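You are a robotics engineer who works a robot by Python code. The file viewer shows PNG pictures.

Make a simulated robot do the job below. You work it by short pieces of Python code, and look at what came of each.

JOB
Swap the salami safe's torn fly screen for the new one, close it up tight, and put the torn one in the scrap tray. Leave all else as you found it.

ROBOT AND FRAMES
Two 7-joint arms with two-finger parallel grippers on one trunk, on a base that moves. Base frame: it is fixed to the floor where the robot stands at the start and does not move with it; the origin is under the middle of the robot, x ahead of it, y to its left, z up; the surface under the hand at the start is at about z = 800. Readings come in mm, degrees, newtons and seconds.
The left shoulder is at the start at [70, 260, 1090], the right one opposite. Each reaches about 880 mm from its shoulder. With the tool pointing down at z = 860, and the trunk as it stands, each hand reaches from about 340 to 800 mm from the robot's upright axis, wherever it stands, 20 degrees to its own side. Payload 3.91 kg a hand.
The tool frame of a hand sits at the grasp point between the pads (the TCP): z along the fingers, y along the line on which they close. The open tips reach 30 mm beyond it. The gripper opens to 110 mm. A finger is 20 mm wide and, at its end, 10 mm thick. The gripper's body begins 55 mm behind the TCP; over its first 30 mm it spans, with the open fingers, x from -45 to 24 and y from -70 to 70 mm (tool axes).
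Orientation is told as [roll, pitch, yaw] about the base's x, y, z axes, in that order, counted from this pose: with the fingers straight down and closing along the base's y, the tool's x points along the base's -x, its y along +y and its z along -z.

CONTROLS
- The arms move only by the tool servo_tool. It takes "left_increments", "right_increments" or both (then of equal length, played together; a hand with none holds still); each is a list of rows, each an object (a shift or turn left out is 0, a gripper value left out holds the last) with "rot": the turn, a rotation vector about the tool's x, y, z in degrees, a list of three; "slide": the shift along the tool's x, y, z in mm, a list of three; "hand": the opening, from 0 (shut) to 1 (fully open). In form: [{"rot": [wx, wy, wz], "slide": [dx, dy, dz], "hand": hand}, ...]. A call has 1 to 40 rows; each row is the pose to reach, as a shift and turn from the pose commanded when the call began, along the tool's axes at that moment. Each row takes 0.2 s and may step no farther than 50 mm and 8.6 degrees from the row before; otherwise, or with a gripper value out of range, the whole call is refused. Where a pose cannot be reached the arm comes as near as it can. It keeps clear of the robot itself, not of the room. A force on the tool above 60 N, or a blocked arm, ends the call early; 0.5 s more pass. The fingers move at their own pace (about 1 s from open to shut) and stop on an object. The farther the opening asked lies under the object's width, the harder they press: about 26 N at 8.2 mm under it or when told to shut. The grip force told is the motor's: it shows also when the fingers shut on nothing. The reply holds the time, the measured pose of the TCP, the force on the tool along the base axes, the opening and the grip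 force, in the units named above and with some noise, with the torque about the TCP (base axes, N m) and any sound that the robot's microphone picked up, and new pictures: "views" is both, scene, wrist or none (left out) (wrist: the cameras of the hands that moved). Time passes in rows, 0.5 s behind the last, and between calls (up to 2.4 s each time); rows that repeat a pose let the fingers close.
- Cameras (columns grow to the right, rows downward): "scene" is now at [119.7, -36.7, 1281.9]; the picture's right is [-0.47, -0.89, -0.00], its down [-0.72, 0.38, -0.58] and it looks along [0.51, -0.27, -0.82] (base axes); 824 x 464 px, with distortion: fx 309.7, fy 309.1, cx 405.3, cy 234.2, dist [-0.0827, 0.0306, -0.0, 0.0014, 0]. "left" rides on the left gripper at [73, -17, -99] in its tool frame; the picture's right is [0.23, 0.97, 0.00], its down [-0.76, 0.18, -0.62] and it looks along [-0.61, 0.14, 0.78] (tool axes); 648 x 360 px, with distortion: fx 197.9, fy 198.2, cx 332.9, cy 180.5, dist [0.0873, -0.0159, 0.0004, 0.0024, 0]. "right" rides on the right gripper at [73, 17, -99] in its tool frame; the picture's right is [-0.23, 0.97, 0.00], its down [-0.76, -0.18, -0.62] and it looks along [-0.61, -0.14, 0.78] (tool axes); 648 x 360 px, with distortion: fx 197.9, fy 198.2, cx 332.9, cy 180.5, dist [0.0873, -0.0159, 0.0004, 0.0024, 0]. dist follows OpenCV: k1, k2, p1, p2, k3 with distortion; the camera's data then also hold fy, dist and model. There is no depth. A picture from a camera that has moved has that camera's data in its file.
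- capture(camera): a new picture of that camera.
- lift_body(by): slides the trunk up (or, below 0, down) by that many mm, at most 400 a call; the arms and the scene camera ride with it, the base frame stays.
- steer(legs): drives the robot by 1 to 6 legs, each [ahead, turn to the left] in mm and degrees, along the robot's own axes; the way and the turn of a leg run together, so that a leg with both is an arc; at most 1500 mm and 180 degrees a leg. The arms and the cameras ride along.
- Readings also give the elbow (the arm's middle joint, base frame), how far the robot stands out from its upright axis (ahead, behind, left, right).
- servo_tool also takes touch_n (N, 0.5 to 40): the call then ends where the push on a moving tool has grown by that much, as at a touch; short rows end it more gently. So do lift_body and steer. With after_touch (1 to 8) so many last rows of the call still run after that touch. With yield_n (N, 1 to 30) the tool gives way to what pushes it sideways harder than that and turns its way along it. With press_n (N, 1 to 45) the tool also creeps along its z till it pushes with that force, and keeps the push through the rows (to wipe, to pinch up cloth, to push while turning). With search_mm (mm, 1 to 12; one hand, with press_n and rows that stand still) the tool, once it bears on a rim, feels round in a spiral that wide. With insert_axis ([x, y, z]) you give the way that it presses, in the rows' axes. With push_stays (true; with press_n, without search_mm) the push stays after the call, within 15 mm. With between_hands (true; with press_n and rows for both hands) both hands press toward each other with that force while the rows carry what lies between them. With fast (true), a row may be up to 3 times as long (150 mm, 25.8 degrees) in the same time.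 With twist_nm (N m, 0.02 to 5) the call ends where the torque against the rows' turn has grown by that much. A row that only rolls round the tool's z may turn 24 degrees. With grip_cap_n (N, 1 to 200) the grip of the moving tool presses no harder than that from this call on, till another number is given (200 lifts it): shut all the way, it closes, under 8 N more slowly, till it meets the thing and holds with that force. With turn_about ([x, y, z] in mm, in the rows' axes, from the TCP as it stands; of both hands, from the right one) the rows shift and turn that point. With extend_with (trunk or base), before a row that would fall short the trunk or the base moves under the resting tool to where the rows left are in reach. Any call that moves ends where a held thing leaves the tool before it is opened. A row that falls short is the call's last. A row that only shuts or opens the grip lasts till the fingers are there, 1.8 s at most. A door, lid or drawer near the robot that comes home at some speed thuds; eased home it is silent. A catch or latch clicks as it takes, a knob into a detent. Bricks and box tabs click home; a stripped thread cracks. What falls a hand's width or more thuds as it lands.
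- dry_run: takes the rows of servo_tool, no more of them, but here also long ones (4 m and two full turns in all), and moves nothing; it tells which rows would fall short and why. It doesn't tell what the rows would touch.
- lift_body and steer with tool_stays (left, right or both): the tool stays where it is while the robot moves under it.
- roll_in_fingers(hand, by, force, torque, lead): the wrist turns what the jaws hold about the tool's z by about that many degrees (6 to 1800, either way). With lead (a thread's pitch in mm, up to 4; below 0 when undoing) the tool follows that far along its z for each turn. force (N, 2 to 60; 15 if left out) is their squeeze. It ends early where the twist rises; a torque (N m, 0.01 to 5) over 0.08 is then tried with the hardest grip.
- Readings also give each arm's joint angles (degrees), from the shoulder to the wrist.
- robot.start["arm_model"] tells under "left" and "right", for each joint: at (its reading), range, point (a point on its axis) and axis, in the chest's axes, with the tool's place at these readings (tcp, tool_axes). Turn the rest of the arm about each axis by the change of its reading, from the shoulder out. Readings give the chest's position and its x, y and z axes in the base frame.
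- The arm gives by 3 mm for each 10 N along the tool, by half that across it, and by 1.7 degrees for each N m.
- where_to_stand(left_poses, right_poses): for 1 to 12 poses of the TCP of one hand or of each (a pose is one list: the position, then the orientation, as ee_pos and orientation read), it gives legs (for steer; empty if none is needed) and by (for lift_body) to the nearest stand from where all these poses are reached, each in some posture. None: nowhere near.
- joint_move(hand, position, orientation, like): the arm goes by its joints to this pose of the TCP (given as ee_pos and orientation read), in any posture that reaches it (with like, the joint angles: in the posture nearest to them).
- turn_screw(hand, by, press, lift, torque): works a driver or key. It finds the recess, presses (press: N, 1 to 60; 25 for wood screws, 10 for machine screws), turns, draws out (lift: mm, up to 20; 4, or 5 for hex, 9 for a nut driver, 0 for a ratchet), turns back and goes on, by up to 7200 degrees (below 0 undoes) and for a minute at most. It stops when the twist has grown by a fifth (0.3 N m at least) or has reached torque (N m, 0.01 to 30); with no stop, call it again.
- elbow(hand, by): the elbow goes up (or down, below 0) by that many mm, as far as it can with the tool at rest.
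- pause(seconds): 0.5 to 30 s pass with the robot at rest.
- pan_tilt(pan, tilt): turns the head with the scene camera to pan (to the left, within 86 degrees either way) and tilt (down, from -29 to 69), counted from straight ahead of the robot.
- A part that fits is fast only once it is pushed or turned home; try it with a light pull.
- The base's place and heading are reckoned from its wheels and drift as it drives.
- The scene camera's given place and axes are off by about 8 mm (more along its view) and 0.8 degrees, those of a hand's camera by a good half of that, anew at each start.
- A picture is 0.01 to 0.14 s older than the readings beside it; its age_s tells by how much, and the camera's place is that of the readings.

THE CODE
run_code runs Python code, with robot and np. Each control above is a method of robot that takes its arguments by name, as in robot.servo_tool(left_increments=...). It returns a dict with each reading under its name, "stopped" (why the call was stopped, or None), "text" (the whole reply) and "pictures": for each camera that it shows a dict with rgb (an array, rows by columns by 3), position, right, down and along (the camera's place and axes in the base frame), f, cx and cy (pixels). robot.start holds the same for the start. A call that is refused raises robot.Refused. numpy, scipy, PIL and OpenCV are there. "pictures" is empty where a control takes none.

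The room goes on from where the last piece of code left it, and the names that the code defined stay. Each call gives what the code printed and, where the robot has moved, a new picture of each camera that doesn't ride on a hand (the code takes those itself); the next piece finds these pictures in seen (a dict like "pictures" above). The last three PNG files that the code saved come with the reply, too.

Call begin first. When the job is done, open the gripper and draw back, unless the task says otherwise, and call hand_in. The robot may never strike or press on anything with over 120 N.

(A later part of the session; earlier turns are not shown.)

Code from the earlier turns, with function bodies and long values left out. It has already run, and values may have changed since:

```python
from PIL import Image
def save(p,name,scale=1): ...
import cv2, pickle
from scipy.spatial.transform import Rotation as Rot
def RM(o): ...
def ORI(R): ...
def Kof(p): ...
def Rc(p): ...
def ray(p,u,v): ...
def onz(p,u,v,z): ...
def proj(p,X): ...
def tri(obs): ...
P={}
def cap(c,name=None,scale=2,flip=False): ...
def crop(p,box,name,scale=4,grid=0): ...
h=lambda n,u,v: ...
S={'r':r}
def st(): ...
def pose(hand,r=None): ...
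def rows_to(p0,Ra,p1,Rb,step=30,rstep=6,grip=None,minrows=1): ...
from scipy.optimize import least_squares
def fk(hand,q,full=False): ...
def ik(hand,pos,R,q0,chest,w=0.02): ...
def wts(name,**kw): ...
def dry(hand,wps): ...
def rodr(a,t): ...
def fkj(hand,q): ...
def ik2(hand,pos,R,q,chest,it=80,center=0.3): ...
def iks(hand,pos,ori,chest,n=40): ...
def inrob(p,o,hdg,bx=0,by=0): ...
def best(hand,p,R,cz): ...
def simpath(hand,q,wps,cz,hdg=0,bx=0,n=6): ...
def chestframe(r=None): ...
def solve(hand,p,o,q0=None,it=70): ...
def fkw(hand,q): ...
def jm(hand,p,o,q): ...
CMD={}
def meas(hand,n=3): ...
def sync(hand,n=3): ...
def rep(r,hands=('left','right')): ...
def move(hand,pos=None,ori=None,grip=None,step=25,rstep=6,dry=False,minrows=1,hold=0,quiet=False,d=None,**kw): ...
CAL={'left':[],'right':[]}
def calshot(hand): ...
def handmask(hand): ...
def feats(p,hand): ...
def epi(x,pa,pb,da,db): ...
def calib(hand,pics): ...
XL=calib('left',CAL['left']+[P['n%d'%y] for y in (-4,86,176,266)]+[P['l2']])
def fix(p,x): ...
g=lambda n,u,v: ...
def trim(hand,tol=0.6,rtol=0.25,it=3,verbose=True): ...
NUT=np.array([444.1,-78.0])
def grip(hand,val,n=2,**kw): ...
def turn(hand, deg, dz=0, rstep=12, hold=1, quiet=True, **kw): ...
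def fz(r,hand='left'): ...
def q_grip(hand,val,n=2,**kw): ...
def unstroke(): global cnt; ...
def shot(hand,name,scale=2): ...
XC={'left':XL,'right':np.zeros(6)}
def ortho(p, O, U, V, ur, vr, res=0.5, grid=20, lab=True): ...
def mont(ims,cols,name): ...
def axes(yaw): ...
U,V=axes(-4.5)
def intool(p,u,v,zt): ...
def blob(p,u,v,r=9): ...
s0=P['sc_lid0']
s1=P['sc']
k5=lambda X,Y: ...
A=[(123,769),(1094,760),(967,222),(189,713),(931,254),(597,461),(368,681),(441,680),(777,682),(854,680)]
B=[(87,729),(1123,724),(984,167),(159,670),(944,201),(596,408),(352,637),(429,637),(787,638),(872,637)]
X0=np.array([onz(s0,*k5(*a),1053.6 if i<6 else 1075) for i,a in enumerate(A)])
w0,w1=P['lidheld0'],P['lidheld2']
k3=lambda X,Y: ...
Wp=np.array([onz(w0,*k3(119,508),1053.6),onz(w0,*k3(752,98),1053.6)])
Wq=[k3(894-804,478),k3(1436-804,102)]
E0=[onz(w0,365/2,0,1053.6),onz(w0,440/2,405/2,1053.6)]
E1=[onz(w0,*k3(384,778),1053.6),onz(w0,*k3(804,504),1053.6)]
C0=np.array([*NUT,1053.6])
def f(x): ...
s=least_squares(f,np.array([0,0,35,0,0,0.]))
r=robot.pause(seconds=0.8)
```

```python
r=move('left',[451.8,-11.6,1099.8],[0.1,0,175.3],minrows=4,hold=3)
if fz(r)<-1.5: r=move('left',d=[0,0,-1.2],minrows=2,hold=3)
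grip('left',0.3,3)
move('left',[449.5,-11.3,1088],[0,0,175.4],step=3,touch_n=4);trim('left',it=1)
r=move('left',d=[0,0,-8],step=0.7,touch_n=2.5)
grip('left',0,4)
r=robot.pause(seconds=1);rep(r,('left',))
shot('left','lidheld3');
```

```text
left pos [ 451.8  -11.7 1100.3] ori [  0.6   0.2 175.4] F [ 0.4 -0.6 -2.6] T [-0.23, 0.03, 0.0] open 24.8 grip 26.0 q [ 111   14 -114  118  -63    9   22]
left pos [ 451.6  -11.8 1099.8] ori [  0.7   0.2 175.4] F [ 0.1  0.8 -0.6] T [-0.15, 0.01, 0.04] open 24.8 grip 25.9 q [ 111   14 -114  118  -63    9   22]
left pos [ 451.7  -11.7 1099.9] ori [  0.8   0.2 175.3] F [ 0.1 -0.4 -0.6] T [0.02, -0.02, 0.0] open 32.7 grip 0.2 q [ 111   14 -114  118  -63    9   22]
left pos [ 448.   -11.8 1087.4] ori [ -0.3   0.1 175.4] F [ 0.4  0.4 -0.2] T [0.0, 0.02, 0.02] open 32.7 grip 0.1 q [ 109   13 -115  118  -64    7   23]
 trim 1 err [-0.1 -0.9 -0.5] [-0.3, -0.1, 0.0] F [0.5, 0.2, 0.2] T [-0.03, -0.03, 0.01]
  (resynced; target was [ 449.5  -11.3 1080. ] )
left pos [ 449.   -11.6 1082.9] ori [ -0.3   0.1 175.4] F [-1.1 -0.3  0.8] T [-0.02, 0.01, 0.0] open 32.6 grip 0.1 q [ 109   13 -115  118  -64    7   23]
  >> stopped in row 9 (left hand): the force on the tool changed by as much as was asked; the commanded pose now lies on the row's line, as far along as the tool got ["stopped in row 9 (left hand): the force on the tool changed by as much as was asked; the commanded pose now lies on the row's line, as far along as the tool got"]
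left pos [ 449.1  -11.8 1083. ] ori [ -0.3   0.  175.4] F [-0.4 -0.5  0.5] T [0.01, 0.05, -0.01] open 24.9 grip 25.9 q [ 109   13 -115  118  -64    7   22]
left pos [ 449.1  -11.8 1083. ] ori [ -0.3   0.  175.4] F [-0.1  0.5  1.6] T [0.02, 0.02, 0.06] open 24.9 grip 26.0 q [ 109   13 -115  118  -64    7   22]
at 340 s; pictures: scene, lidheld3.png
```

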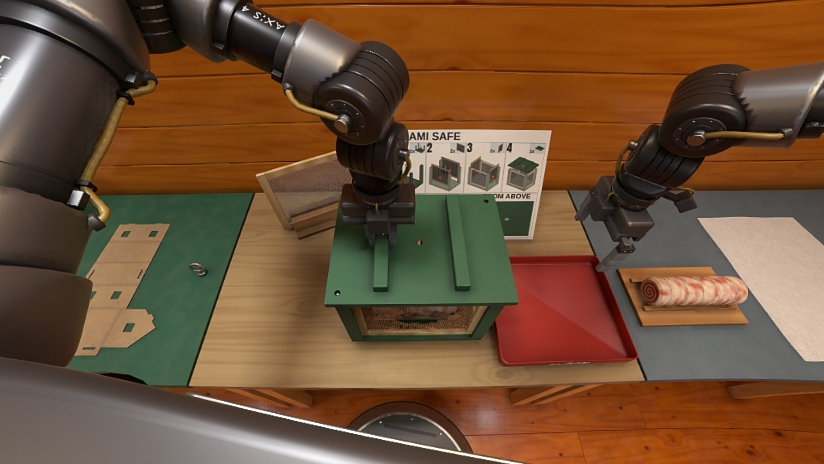

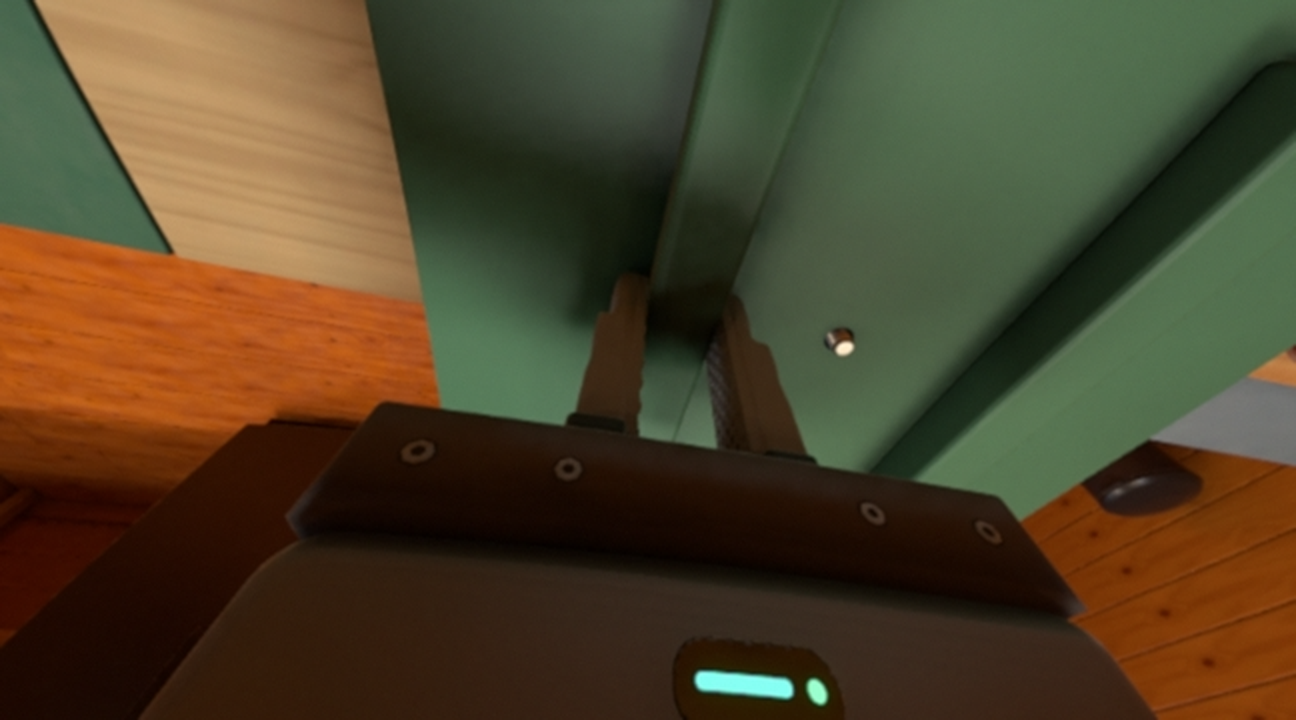

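```python
LIDHOME=pose('left')
def lidedge(p):
    im=p['rgb'].astype(float);out=[]
    for row in (20,100,180):
        s=(im[row-2:row+3,:,1]-im[row-2:row+3,:,0]).mean(0)  # green minus red
        xs=np.arange(170,250);i=xs[np.argmax((s[xs]>0)&(s[xs+2]>0)&(s[xs+4]>0))]
        out.append(round(float(i-1+(0-s[i-1])/(s[i]-s[i-1]+1e-9)),1))
    return out
def lchk(r):
    p=robot.capture(camera='left')['pictures']['left'];P['cur']=p
    e=lidedge(p);print('   edge',e);return e
e0=lchk(r)
move('left',None,[0.3,0,175.4],d=[0,0,2],minrows=2,hold=2);lchk(r)
for i in range(8):
    r=move('left',d=[0,0,3],minrows=3,hold=2);e=lchk(r)
    if abs(e[0]-e0[0])>3 or fz(r)<-12: break
save(P['cur'],'a.png',2)
```

```text
edge [187.4, 203.0, 217.1]
left pos [ 450.7  -11.5 1084.4] ori [ -0.1   0.1 175.4] F [-0.1  0.8 -5.1] T [0.27, -0.07, -0.03] open 24.9 grip 25.9 q [ 109   13 -115  118  -63    7   22]
   edge [186.8, 202.5, 216.7]
left pos [ 449.1  -10.7 1087. ] ori [ -0.2   0.1 175.5] F [-1.3  0.6 -6.4] T [0.36, -0.01, 0.1] open 24.9 grip 25.6 q [ 109   13 -115  118  -64    8   22]
   edge [186.7, 202.3, 216.6]
left pos [ 451.   -12.3 1089.9] ori [ -0.2   0.1 175.5] F [-2.   0.  -5.6] T [0.34, -0.02, 0.08] open 24.9 grip 25.6 q [ 110   13 -115  118  -64    8   22]
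   edge [186.6, 202.2, 216.6]
left pos [ 452.3  -10.7 1092.7] ori [ -0.1   0.1 175.3] F [ 0.4  0.2 -4.6] T [0.36, -0.05, 0.02] open 24.9 grip 25.9 q [ 110   13 -115  118  -64    8   22]
   edge [186.6, 202.3, 216.5]
left pos [ 452.   -11.6 1099.1] ori [  0.4   0.2 175.2] F [ 0.2  0.2 -5.4] T [0.37, 0.0, 0.04] open 24.9 grip 26.1 q [ 110   14 -114  118  -64    8   22]
   edge [186.3, 202.4, 216.5]
left pos [ 450.7   -9.7 1099.8] ori [  0.4   0.2 175.2] F [ 0.2  0.3 -5.4] T [0.38, -0.05, 0.01] open 24.9 grip 25.9 q [ 111   14 -114  118  -64    9   22]
   edge [186.4, 202.3, 216.5]
left pos [ 450.7  -11.  1103.1] ori [  0.4   0.2 175.2] F [ 0.2  0.2 -5.6] T [0.38, 0.01, -0.02] open 24.9 grip 26.4 q [ 111   14 -114  118  -64    9   22]
   edge [186.3, 202.5, 216.5]
left pos [ 450.6  -11.1 1107.1] ori [  0.4   0.2 175.2] F [-0.7  0.7 -5.2] T [0.38, -0.03, -0.02] open 24.9 grip 25.6 q [ 111   14 -114  119  -64    9   23]
   edge [186.2, 202.3, 216.5]
left pos [ 451.2  -11.6 1107.9] ori [  0.4   0.2 175.2] F [-0.4 -0.1 -4.6] T [0.34, -0.03, 0.01] open 24.9 grip 25.6 q [ 112   14 -113  119  -64   10   23]
   edge [186.2, 202.4, 216.5]
at 350 s; pictures: scene, a.png
```

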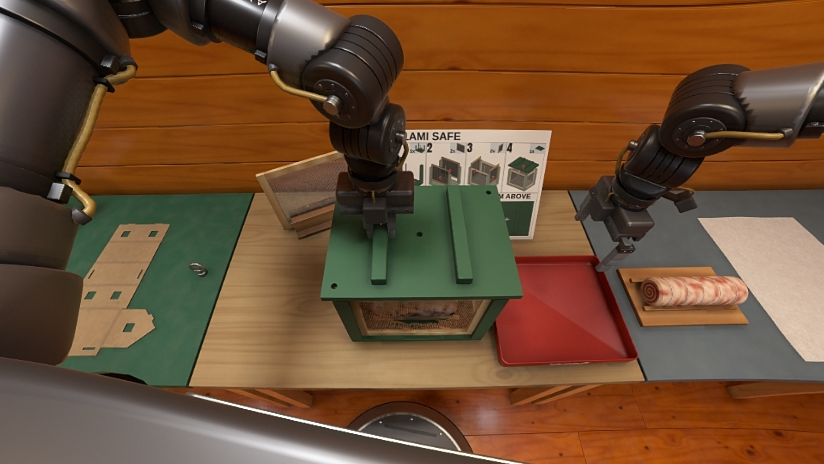

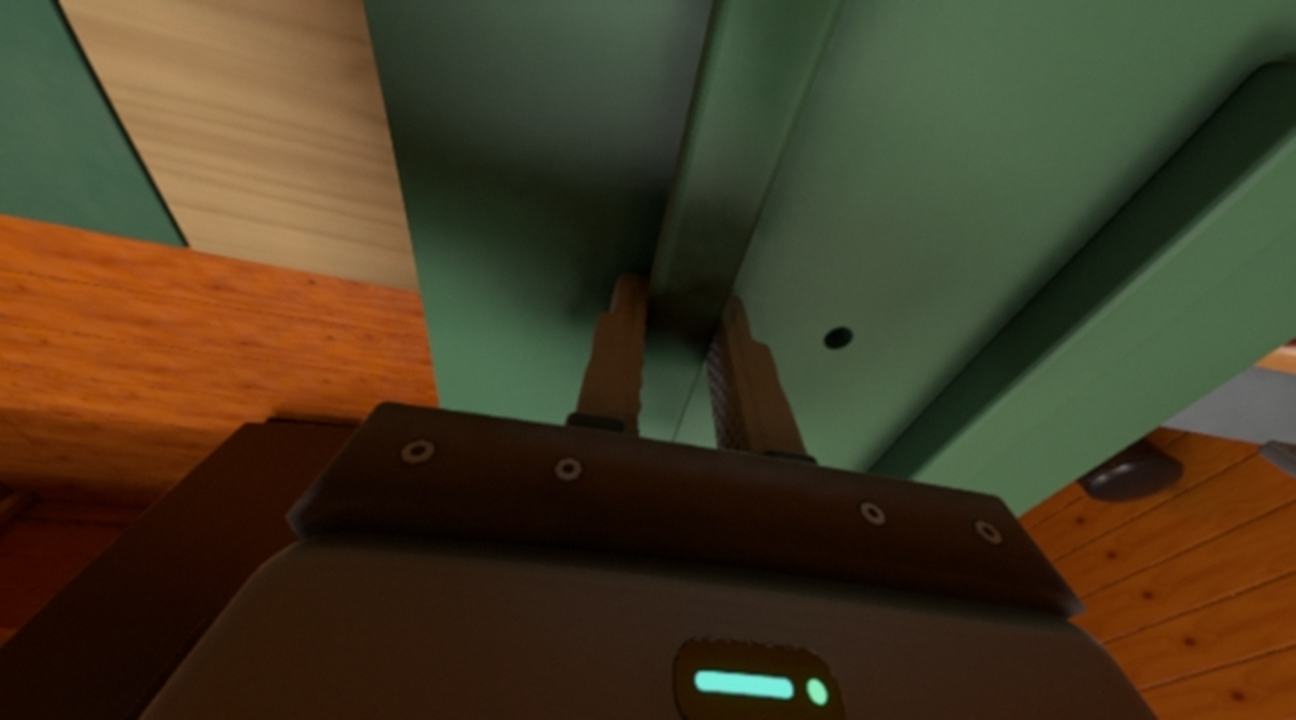

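```python
P['lidheld4']=fix(P['cur'],XL); P['lidheld4']['tcp']=pose('left')
r=move('left',d=[0,0,25],step=6);e=lchk(r)
r=move('left',[480,130,1133],[0.3,0,150],step=10,rstep=3);e=lchk(r)
if abs(e[0]-186.3)<3:
    r=move('left',[510,270,1120],[0,-0.3,86],step=10,rstep=3);e=lchk(r)
save(P['cur'],'a.png',2)
```

```text
left pos [ 450.4   -9.4 1133.5] ori [  0.4   0.2 175.2] F [ 0.  -0.1 -4.6] T [0.38, -0.01, 0.02] open 24.9 grip 25.9 q [ 114   15 -112  119  -65   13   23]
   edge [186.0, 202.9, 216.5]
left pos [ 481.9  130.7 1132.2] ori [  0.5   0.1 150.3] F [-0.7 -0.4 -4.8] T [0.3, -0.17, 0.0] open 24.9 grip 25.6 q [ 118   36 -120  127  -66   10  -18]
   edge [185.1, 293.0, 92.5]
left pos [ 513.6  270.7 1118.9] ori [-0.1 -0.1 86. ] F [ 1.6  0.2 -5.5] T [-0.04, -0.37, -0.01] open 24.9 grip 26.3 q [ 122   56 -128  123  -72    9 -107]
   edge [184.5, 201.2, 181.2]
at 360 s; pictures: scene, a.png
```

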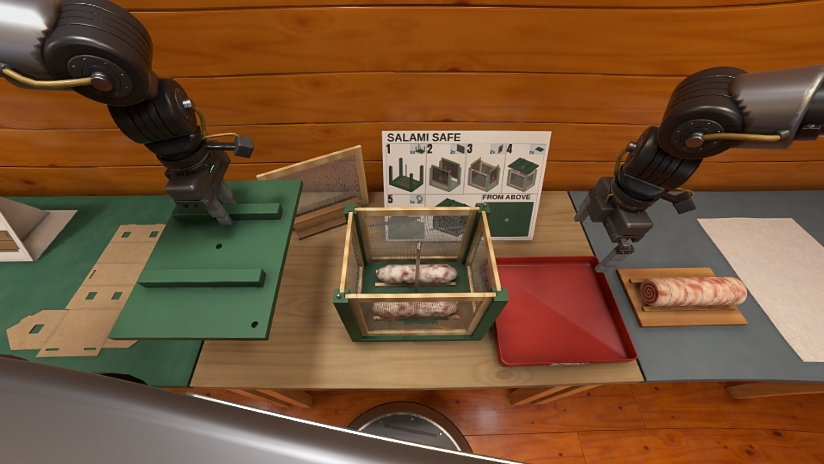

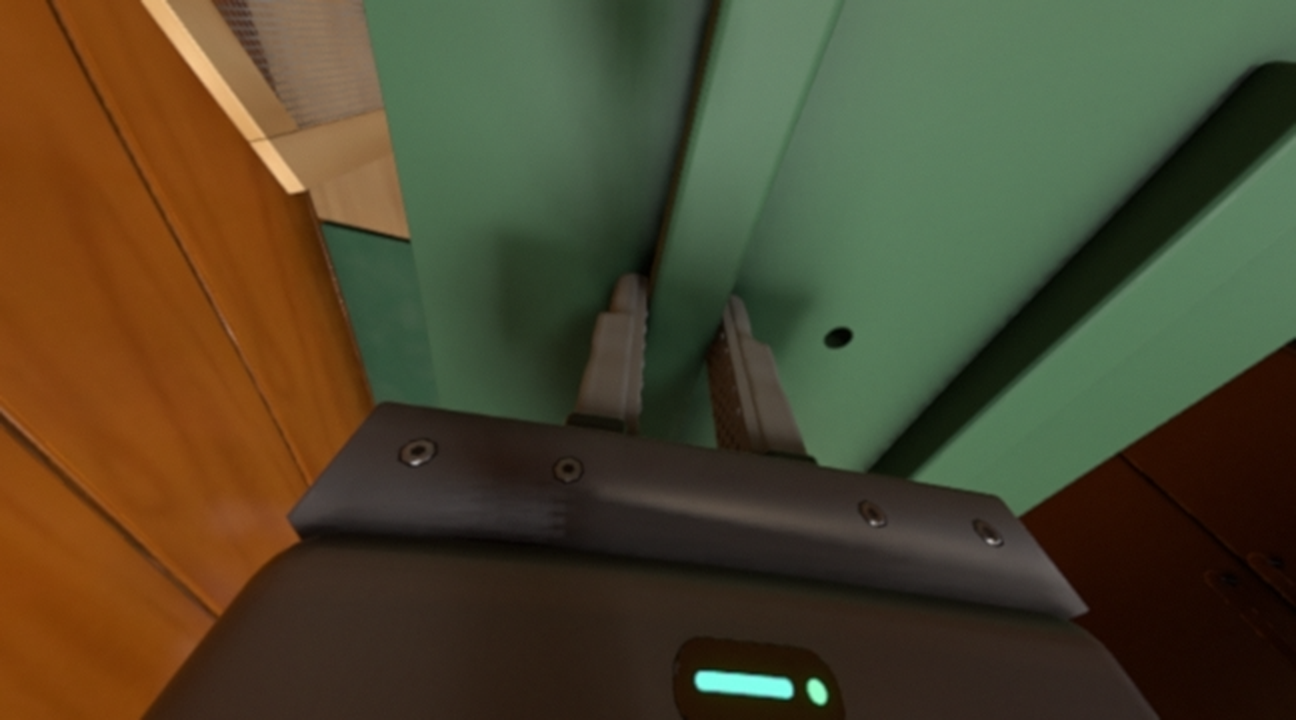

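```python
r=move('left',[510,270,865],[0,0,86],step=12,touch_n=8) 
if not r['stopped']:
    trim('left',it=1)
    r=move('left',d=[0,0,-32],step=1,touch_n=3)
    r=robot.pause(seconds=0.8);rep(r,('left',))
cap('left','a');
```

```text
left pos [512.  270.1 866.2] ori [-0.1 -0.1 86. ] F [-0.4 -0.8 -5.5] T [-0.02, -0.36, 0.01] open 24.9 grip 25.7 q [  82   51 -124  103  -51  -13 -121]
 trim 1 err [-0.4  1.2  1.1] [-0.1, 0.1, -0.0] F [-0.5, 0.4, -5.7] T [-0.02, -0.36, -0.02]
  (resynced; target was [510. 270. 833.] )
left pos [510.1 269.5 843.7] ori [ 0.2  0.1 86. ] F [ 0.4 -0.2 -5.6] T [-0.02, -0.41, -0.04] open 24.9 grip 26.4 q [  79   50 -124  100  -48  -14 -122]
  >> stopped in row 21 (left hand): the force on the tool changed by as much as was asked; the commanded pose now lies on the row's line, as far along as the tool got ["stopped in row 21 (left hand): the force on the tool changed by as much as was asked; the commanded pose now lies on the row's line, as far along as the tool got"]
left pos [509.8 269.5 843.7] ori [ 0.1  0.1 86. ] F [ 0.3 -0.5 -5.4] T [0.01, -0.4, 0.01] open 24.9 grip 25.6 q [  79   50 -124  100  -48  -14 -122]
at 378 s; pictures: scene, a.png
```

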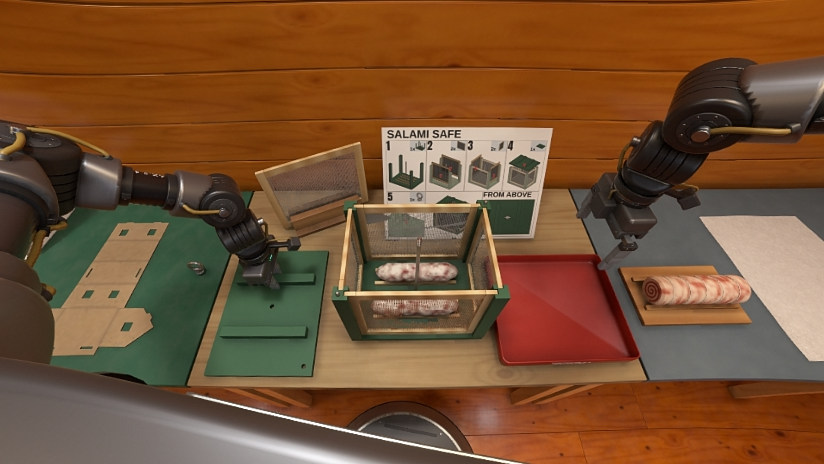

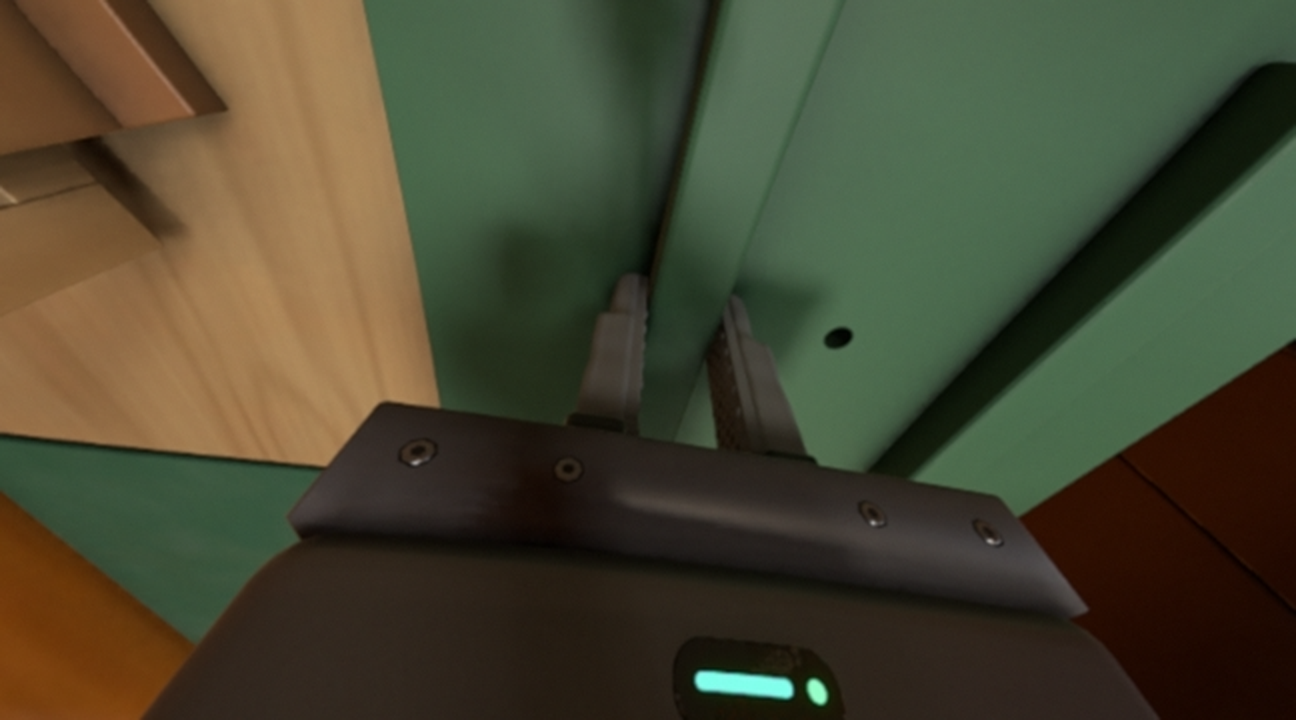

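```python
for i in range(6):
    r=move('left',d=[0,0,-1],hold=3)
    if fz(r)>-1.5: break
if fz(r)>-1.5:
    LIDPARK=pose('left')
    grip('left',0.3,3);grip('left',0.45,1)
    move('left',d=[0,0,40],step=8,quiet=True);move('left',[510,270,1000]);shot('left','lidpark',0)
    move('left',[500,250,1170],quiet=True)
    print(S['r']['chest position'])
p=cap('scene','sc');crop(p,(310,180,530,360),'b.png',6)
```

```text
left pos [510.  269.5 843.6] ori [ 0.2  0.3 85.9] F [ 1.2 -0.9 -1.9] T [-0.07, -0.22, -0.04] open 24.9 grip 25.9 q [  79   50 -124  100  -48  -14 -123]
left pos [509.9 269.6 843.6] ori [ 0.1  0.4 86. ] F [ 1.8 -0.5  0.2] T [0.03, -0.23, 0.01] open 24.9 grip 25.8 q [  79   50 -124  100  -48  -13 -123]
left pos [510.1 269.7 843.4] ori [ 0.1  0.5 86. ] F [-0.2 -0.7  1.1] T [-0.01, -0.04, 0.01] open 32.8 grip 0.1 q [  79   50 -124  100  -48  -13 -123]
left pos [510.1 269.8 843.4] ori [ 0.1  0.5 86. ] F [-0.3  0.3  0.4] T [0.03, -0.03, -0.01] open 49.9 grip 0.0 q [  79   50 -124  100  -48  -13 -123]
left pos [ 508.3  270.  1002.5] ori [ 0.1  0.5 86. ] F [-0.4  0.   0.3] T [-0.03, 0.02, 0.01] open 50.0 grip 0.0 q [ 100   58 -120  118  -68   -5 -112]
[0.3, -1.0, 1337.3]
at 388 s; pictures: scene, sc.png, b.png
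```

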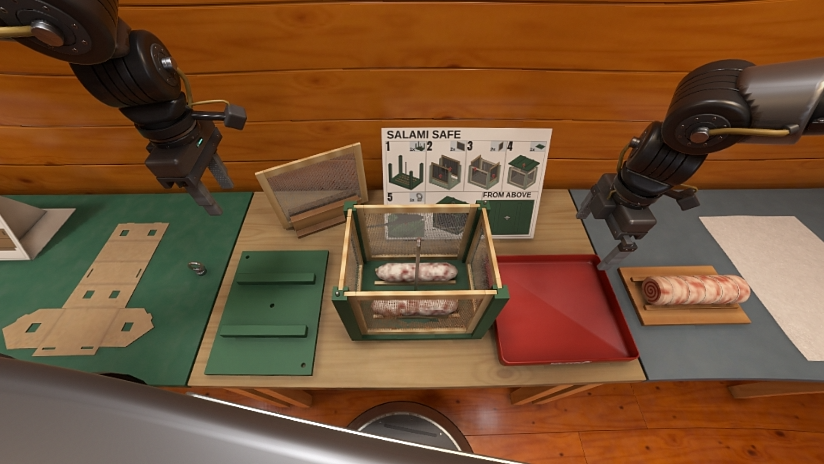

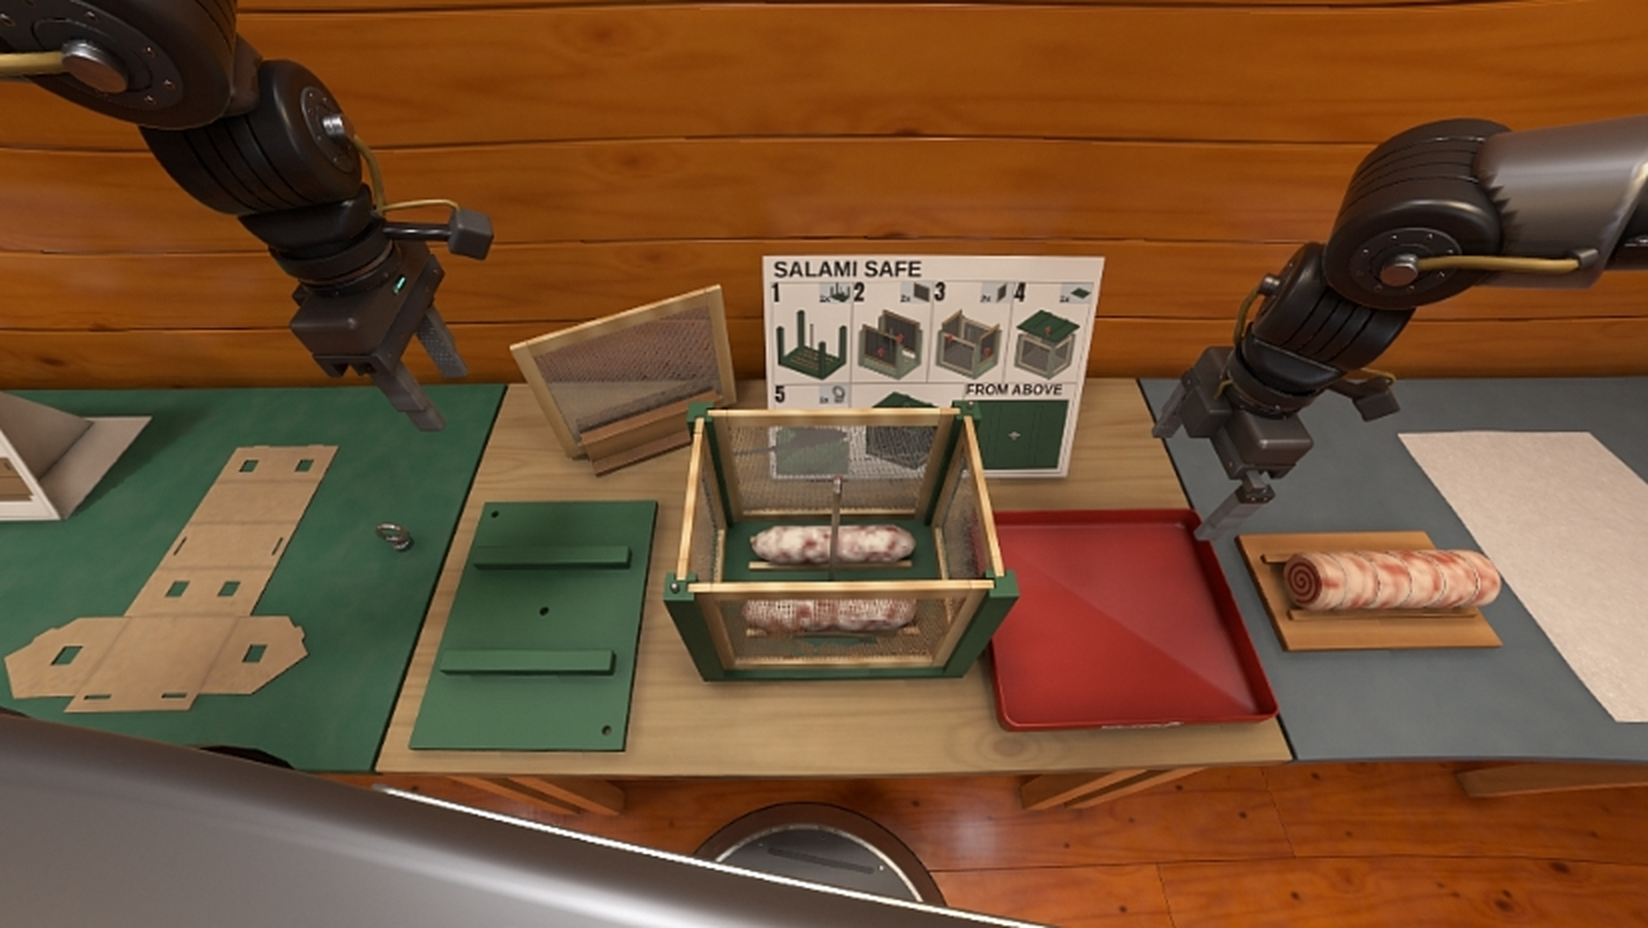

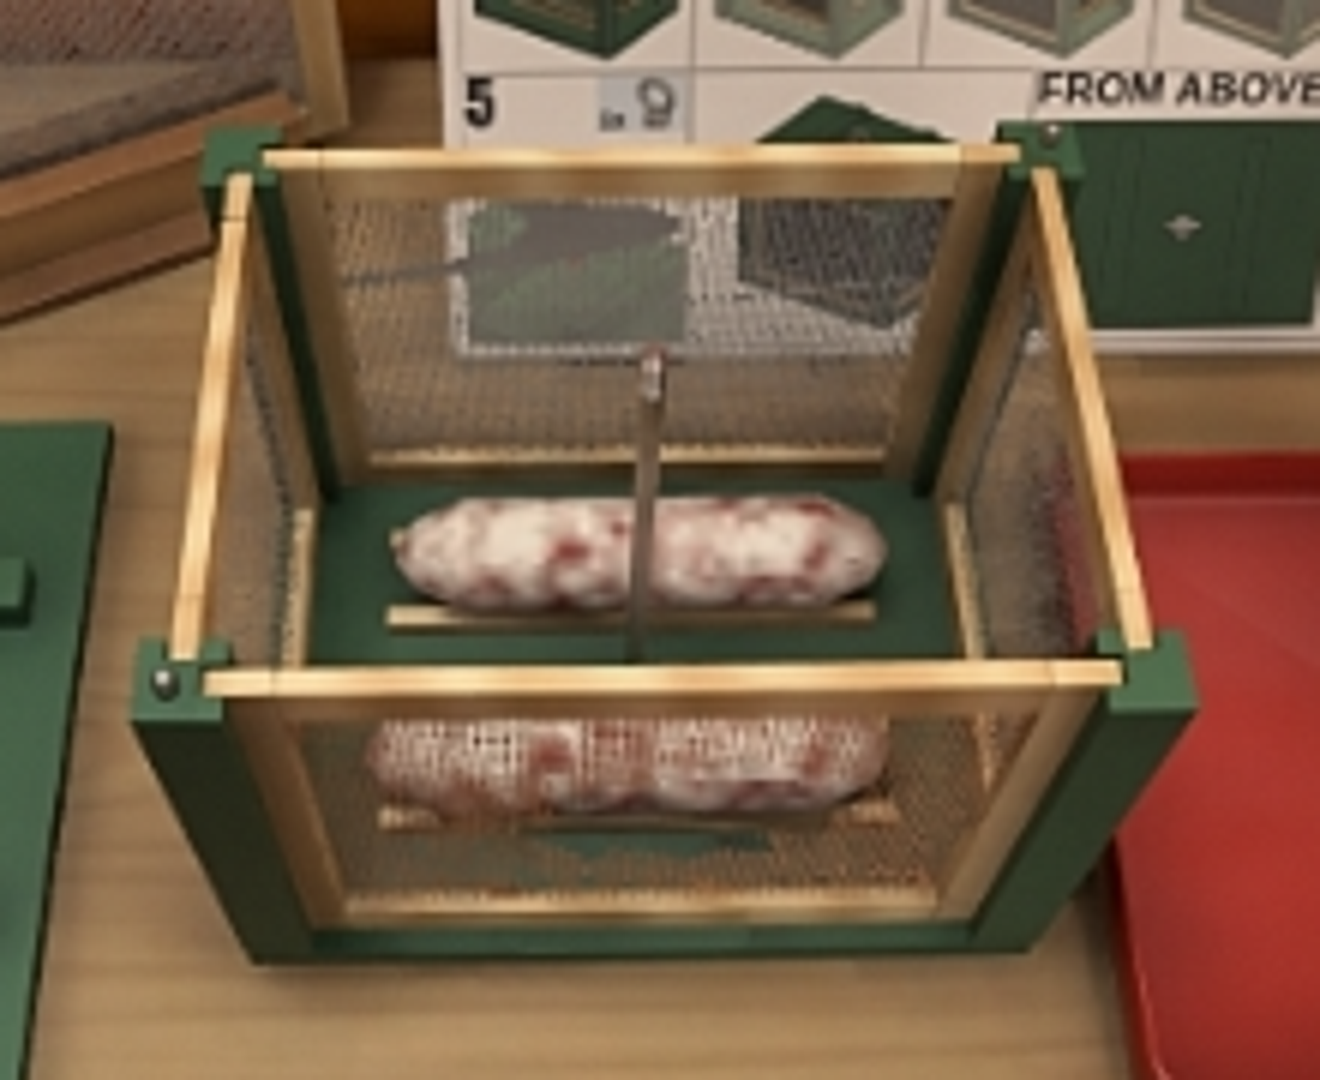

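```python
move('left',[445,-70,1160],[0,0,86],grip=0.6,quiet=True); shot('left','o1',0)
move('left',[400,-70,1150],[0,0,176],quiet=True); shot('left','o2',0)
move('left',[370,-70,1200],[0,0,176],quiet=True); shot('left','o3',0)
move('left',[445,-70,1160],[0,0,266],quiet=True); shot('left','o4',0)
move('left',[445,-70,1160],[0,0,176],quiet=True)
move('left',[480,-80,1160],[0,0,86],quiet=True)
move('left',[520,-80,1160],[0,0,0],quiet=True); shot('left','o5',0)
mont([Image.fromarray(P[n]['rgb']).crop((100,0,648,260)).resize((822,390),Image.BICUBIC) for n in ('o1','o2','o3','o4','o5')],2,'a.png')
save(P['o2'],'b.png',2);save(P['o5'],'c.png',2)
```

```text
at 413 s; pictures: scene, a.png, b.png, c.png
```

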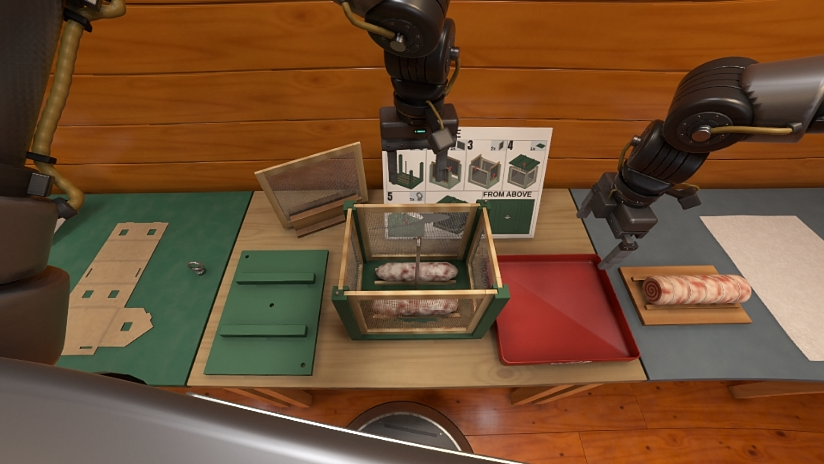

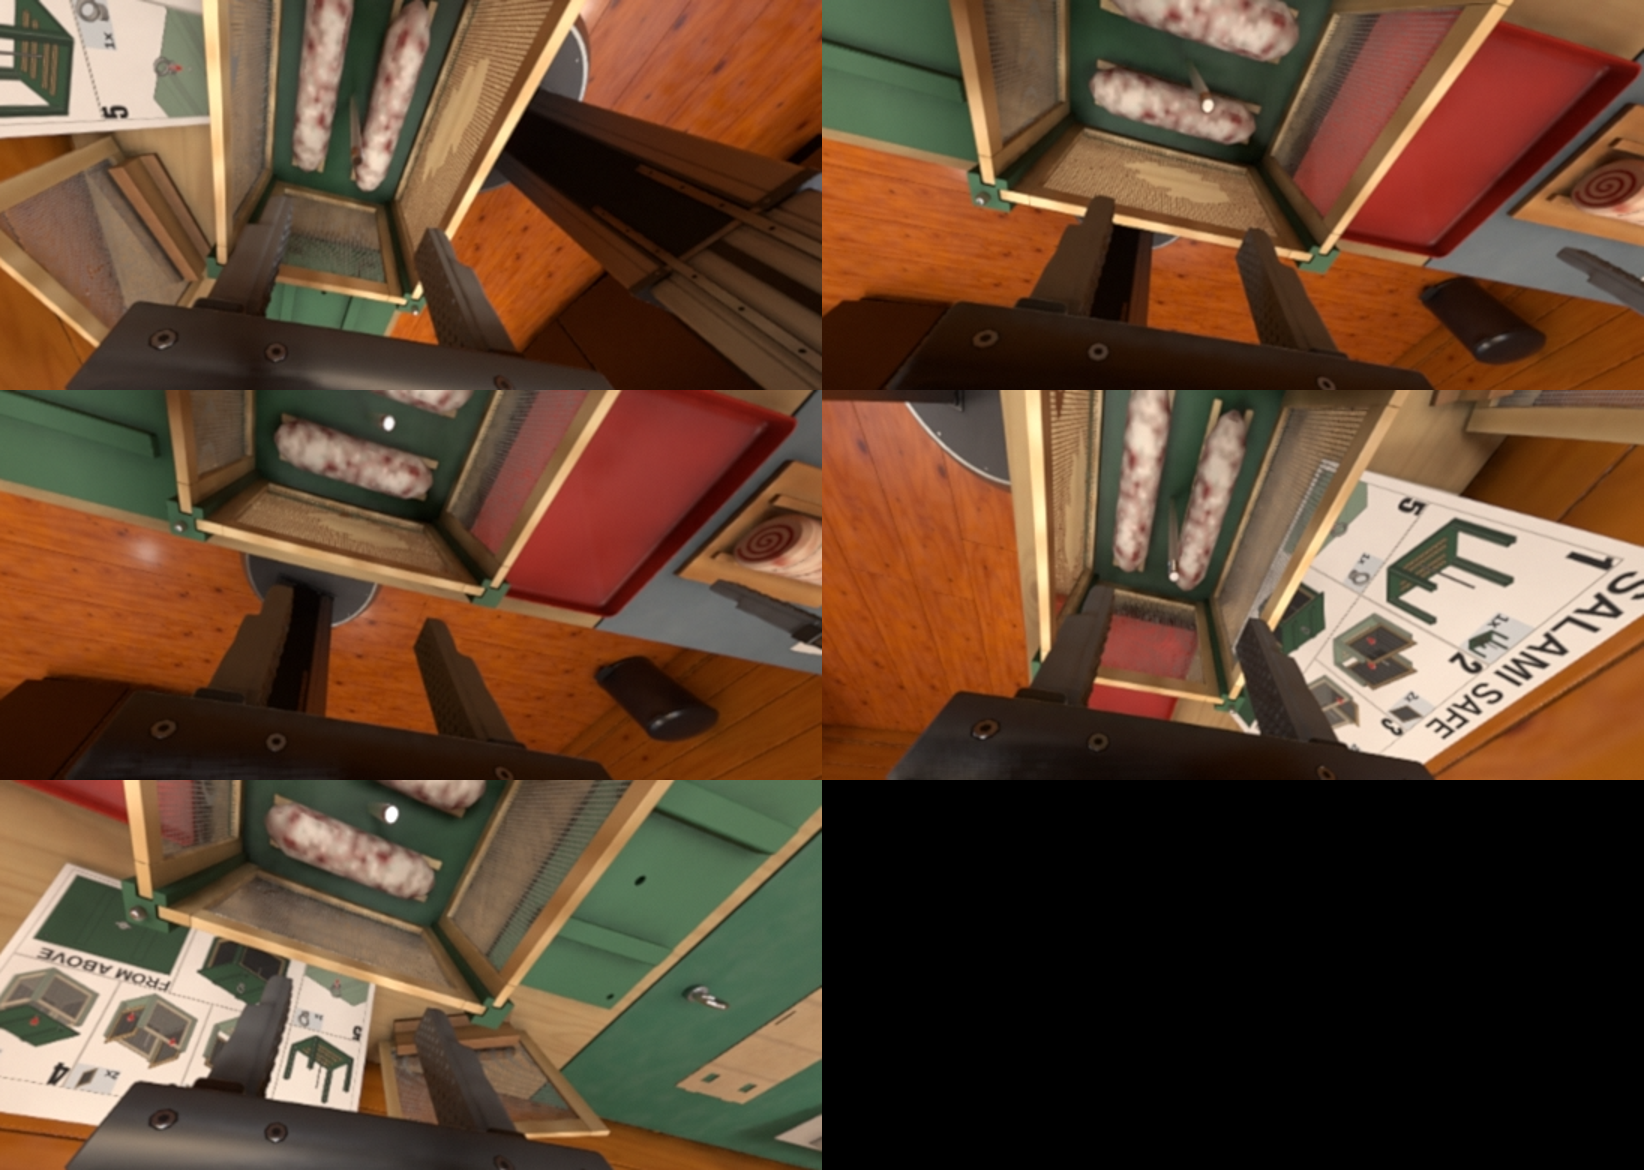

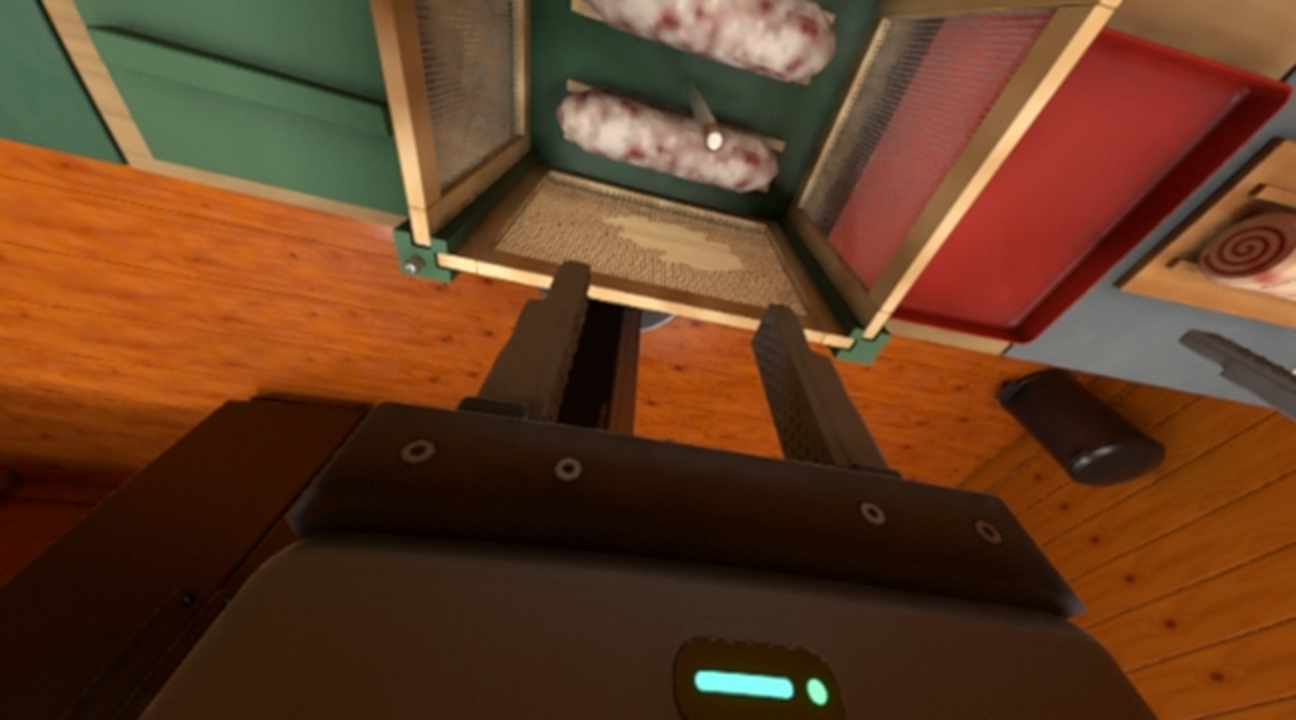

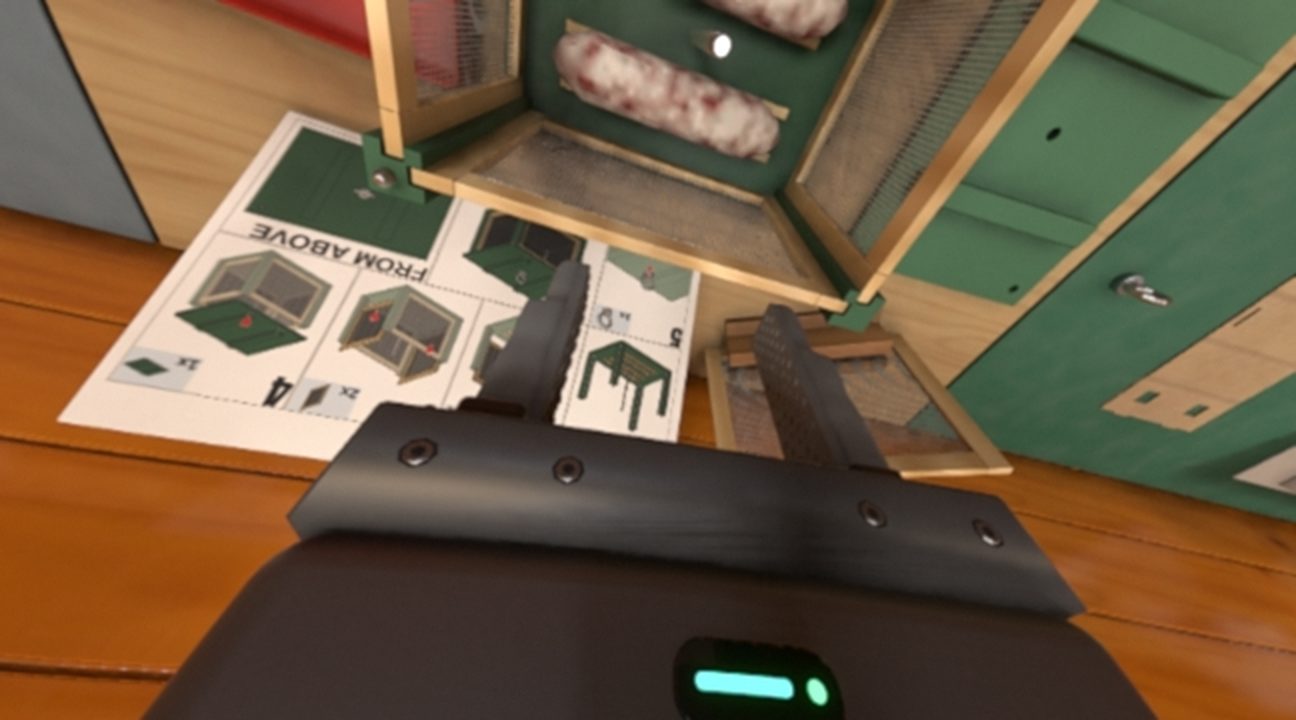

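```python
def unfix(p,x):
    q=dict(p);R=Rc(p)@Rot.from_rotvec(x[3:6],degrees=True).as_matrix().T;q['position']=p['position']-R@x[:3];q['right'],q['down'],q['along']=R.T;return q
RAW={n:unfix(P[n],XL) for n in ['lid1','bat0','bat1','lidheld0','lidheld3','lidheld4','o1','o2','o3','o4','o5','lside','lidpark']}
RAW['nutup']=P['nutup']
def bright(p,u,v,r=5):
    u,v=int(round(u)),int(round(v));gq=p['rgb'].astype(float).min(2)[v-r:v+r+1,u-r:u+r+1];w=np.clip(gq-0.7*gq.max(),0,None)
    yy,xx=np.mgrid[v-r:v+r+1,u-r:u+r+1];return (w*xx).sum()/w.sum(),(w*yy).sum()/w.sum()
rod=[(n,bright(RAW[n],*uv)) for n,uv in [('nutup',(336,119)),('lid1',(397,71)),('bat0',(406,146)),('bat1',(420,174)),('lidheld0',(420,174)),('lidheld3',(422,174)),('o2',(357,70)),('o5',(360,22)),('o3',(358.7,22)),('o4',(334,124))]]
print([(n,np.round(uv,1).tolist()) for n,uv in rod])
hole=blob(RAW['lidheld4'],419,169)
def getpairs(hand,pics):
    F=[feats(p,hand) for p in pics]; bf=cv2.BFMatcher(); pairs=[]
    for i in range(len(pics)):
        for j in range(i+1,len(pics)):
            if np.linalg.norm(pics[i]['position']-pics[j]['position'])<25: continue
            mm=[a for a,b in bf.knnMatch(F[i][1],F[j][1],k=2) if a.distance<0.7*b.distance]
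            if len(mm)<5: continue
            da=F[i][0][[a.queryIdx for a in mm]];db=F[j][0][[a.trainIdx for a in mm]]
            ok=np.abs(epi(np.zeros(6),pics[i],pics[j],da,db))<8
            if ok.sum()>=6 and ok.mean()>0.5: pairs.append((pics[i],pics[j],da[ok][:40],db[ok][:40]))
    return pairs
PAIRS=getpairs('left',CAL['left'][:12]+[RAW[n] for n in ['lid1','bat0','o1','o2','o3','o4','o5','lside','lidpark']]+[P['l2']]);print(len(PAIRS))
tips=[((10,-55,30),(524,251)),((-10,-55,30),(525,298)),((10,55,30),(826,316)),((-10,55,30),(804,352))]
def f(x,parts=False):
    e1=np.concatenate([epi(x,*q) for q in PAIRS])*0.7
    e2=np.concatenate([(proj(fix(RAW[n],x),x[6:9])[0]-uv) for n,uv in rod])*1.5
    p=fix(P['n86'],x);t,R=P['n86']['tcp']
    e3=np.concatenate([proj(p,t+R@np.array(a))[0]-(np.array(b)+.5)/2+.5 for a,b in tips])*0.4
    p=fix(RAW['lidheld4'],x);t,R=p['tcp']
    e4=(proj(p,t+R@np.array([x[9],x[10],30.2]))[0]-hole)*2
    p=fix(RAW['lidheld3'],x);t,R=p['tcp'];rt=R.T@(x[6:9]-t)
    e5=np.r_[(rt[:2]-x[9:11])/0.7,(x[8]-1060.5)/1.0,x[:3]/5,x[3:6]/0.5]
    return (e1,e2,e3,e4,e5) if parts else np.concatenate([e1,e2,e3,e4,e5])
s=least_squares(f,np.r_[XL,*NUT,1060,0,66],loss='soft_l1',f_scale=0.7)
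print(np.round(s.x,2).tolist());e=f(s.x,True);print(np.median(np.abs(e[0])),[np.round(x,1) for x in e[1:]])
print(np.sqrt(np.diag(np.linalg.inv(s.jac.T@s.jac))).round(2).tolist())
XL2=s.x[:6].copy()
```

```text
[('nutup', [335.8, 118.4]), ('lid1', [397.2, 71.3]), ('bat0', [406.2, 146.6]), ('bat1', [419.8, 173.9]), ('lidheld0', [420.1, 174.2]), ('lidheld3', [421.8, 173.7]), ('o2', [356.9, 70.2]), ('o5', [360.6, 22.5]), ('o3', [358.8, 21.9]), ('o4', [334.2, 123.8])]
57
[-2.82, -1.77, -4.09, -0.45, 0.14, -0.18, 445.18, -78.47, 1060.38, 0.41, 66.03]
0.15383486174779284 [array([ 0.7,  0.9, -0.1, -0.5, -0.6, -0.4, -0.3,  1.7, -1. ,  0.8, -0.1, -0.8, -2.1,  0.9, -2.4, -0.4,  0.1, -0.7, -0.1,  1. ]), array([-0. , -0.2, -0.2,  0.4, -1.3, -0.7, -1.6,  0.2]), array([ 0.5, -0.2]), array([ 1.5,  1.2, -0.1, -0.6, -0.4, -0.8, -0.9,  0.3, -0.4])]
[0.58, 0.7, 1.05, 0.09, 0.13, 0.15, 0.3, 0.48, 0.88, 0.77, 0.93]
at 413 s; pictures: none, as the robot has not moved
```

```python
XC['left']=XL2
for n in RAW: P[n]=fix(RAW[n],XL2)
ROD=s.x[6:9].copy()
O=np.array([*NUT,1041.])
ims=[ortho(P[n],O,U,V,(-160,160),(-125,-55),0.2,10) for n in ('o2','o3','o1','o4')]
mont(ims,1,'a.png')
mont([ortho(P['o5'],O,U,V,(-160,160),(55,125),0.2,10),ortho(P['sc'],O,U,V,(-160,160),(-125,-55),0.2,10)],1,'b.png')
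```

```text
at 413 s; pictures: a.png, b.png
```

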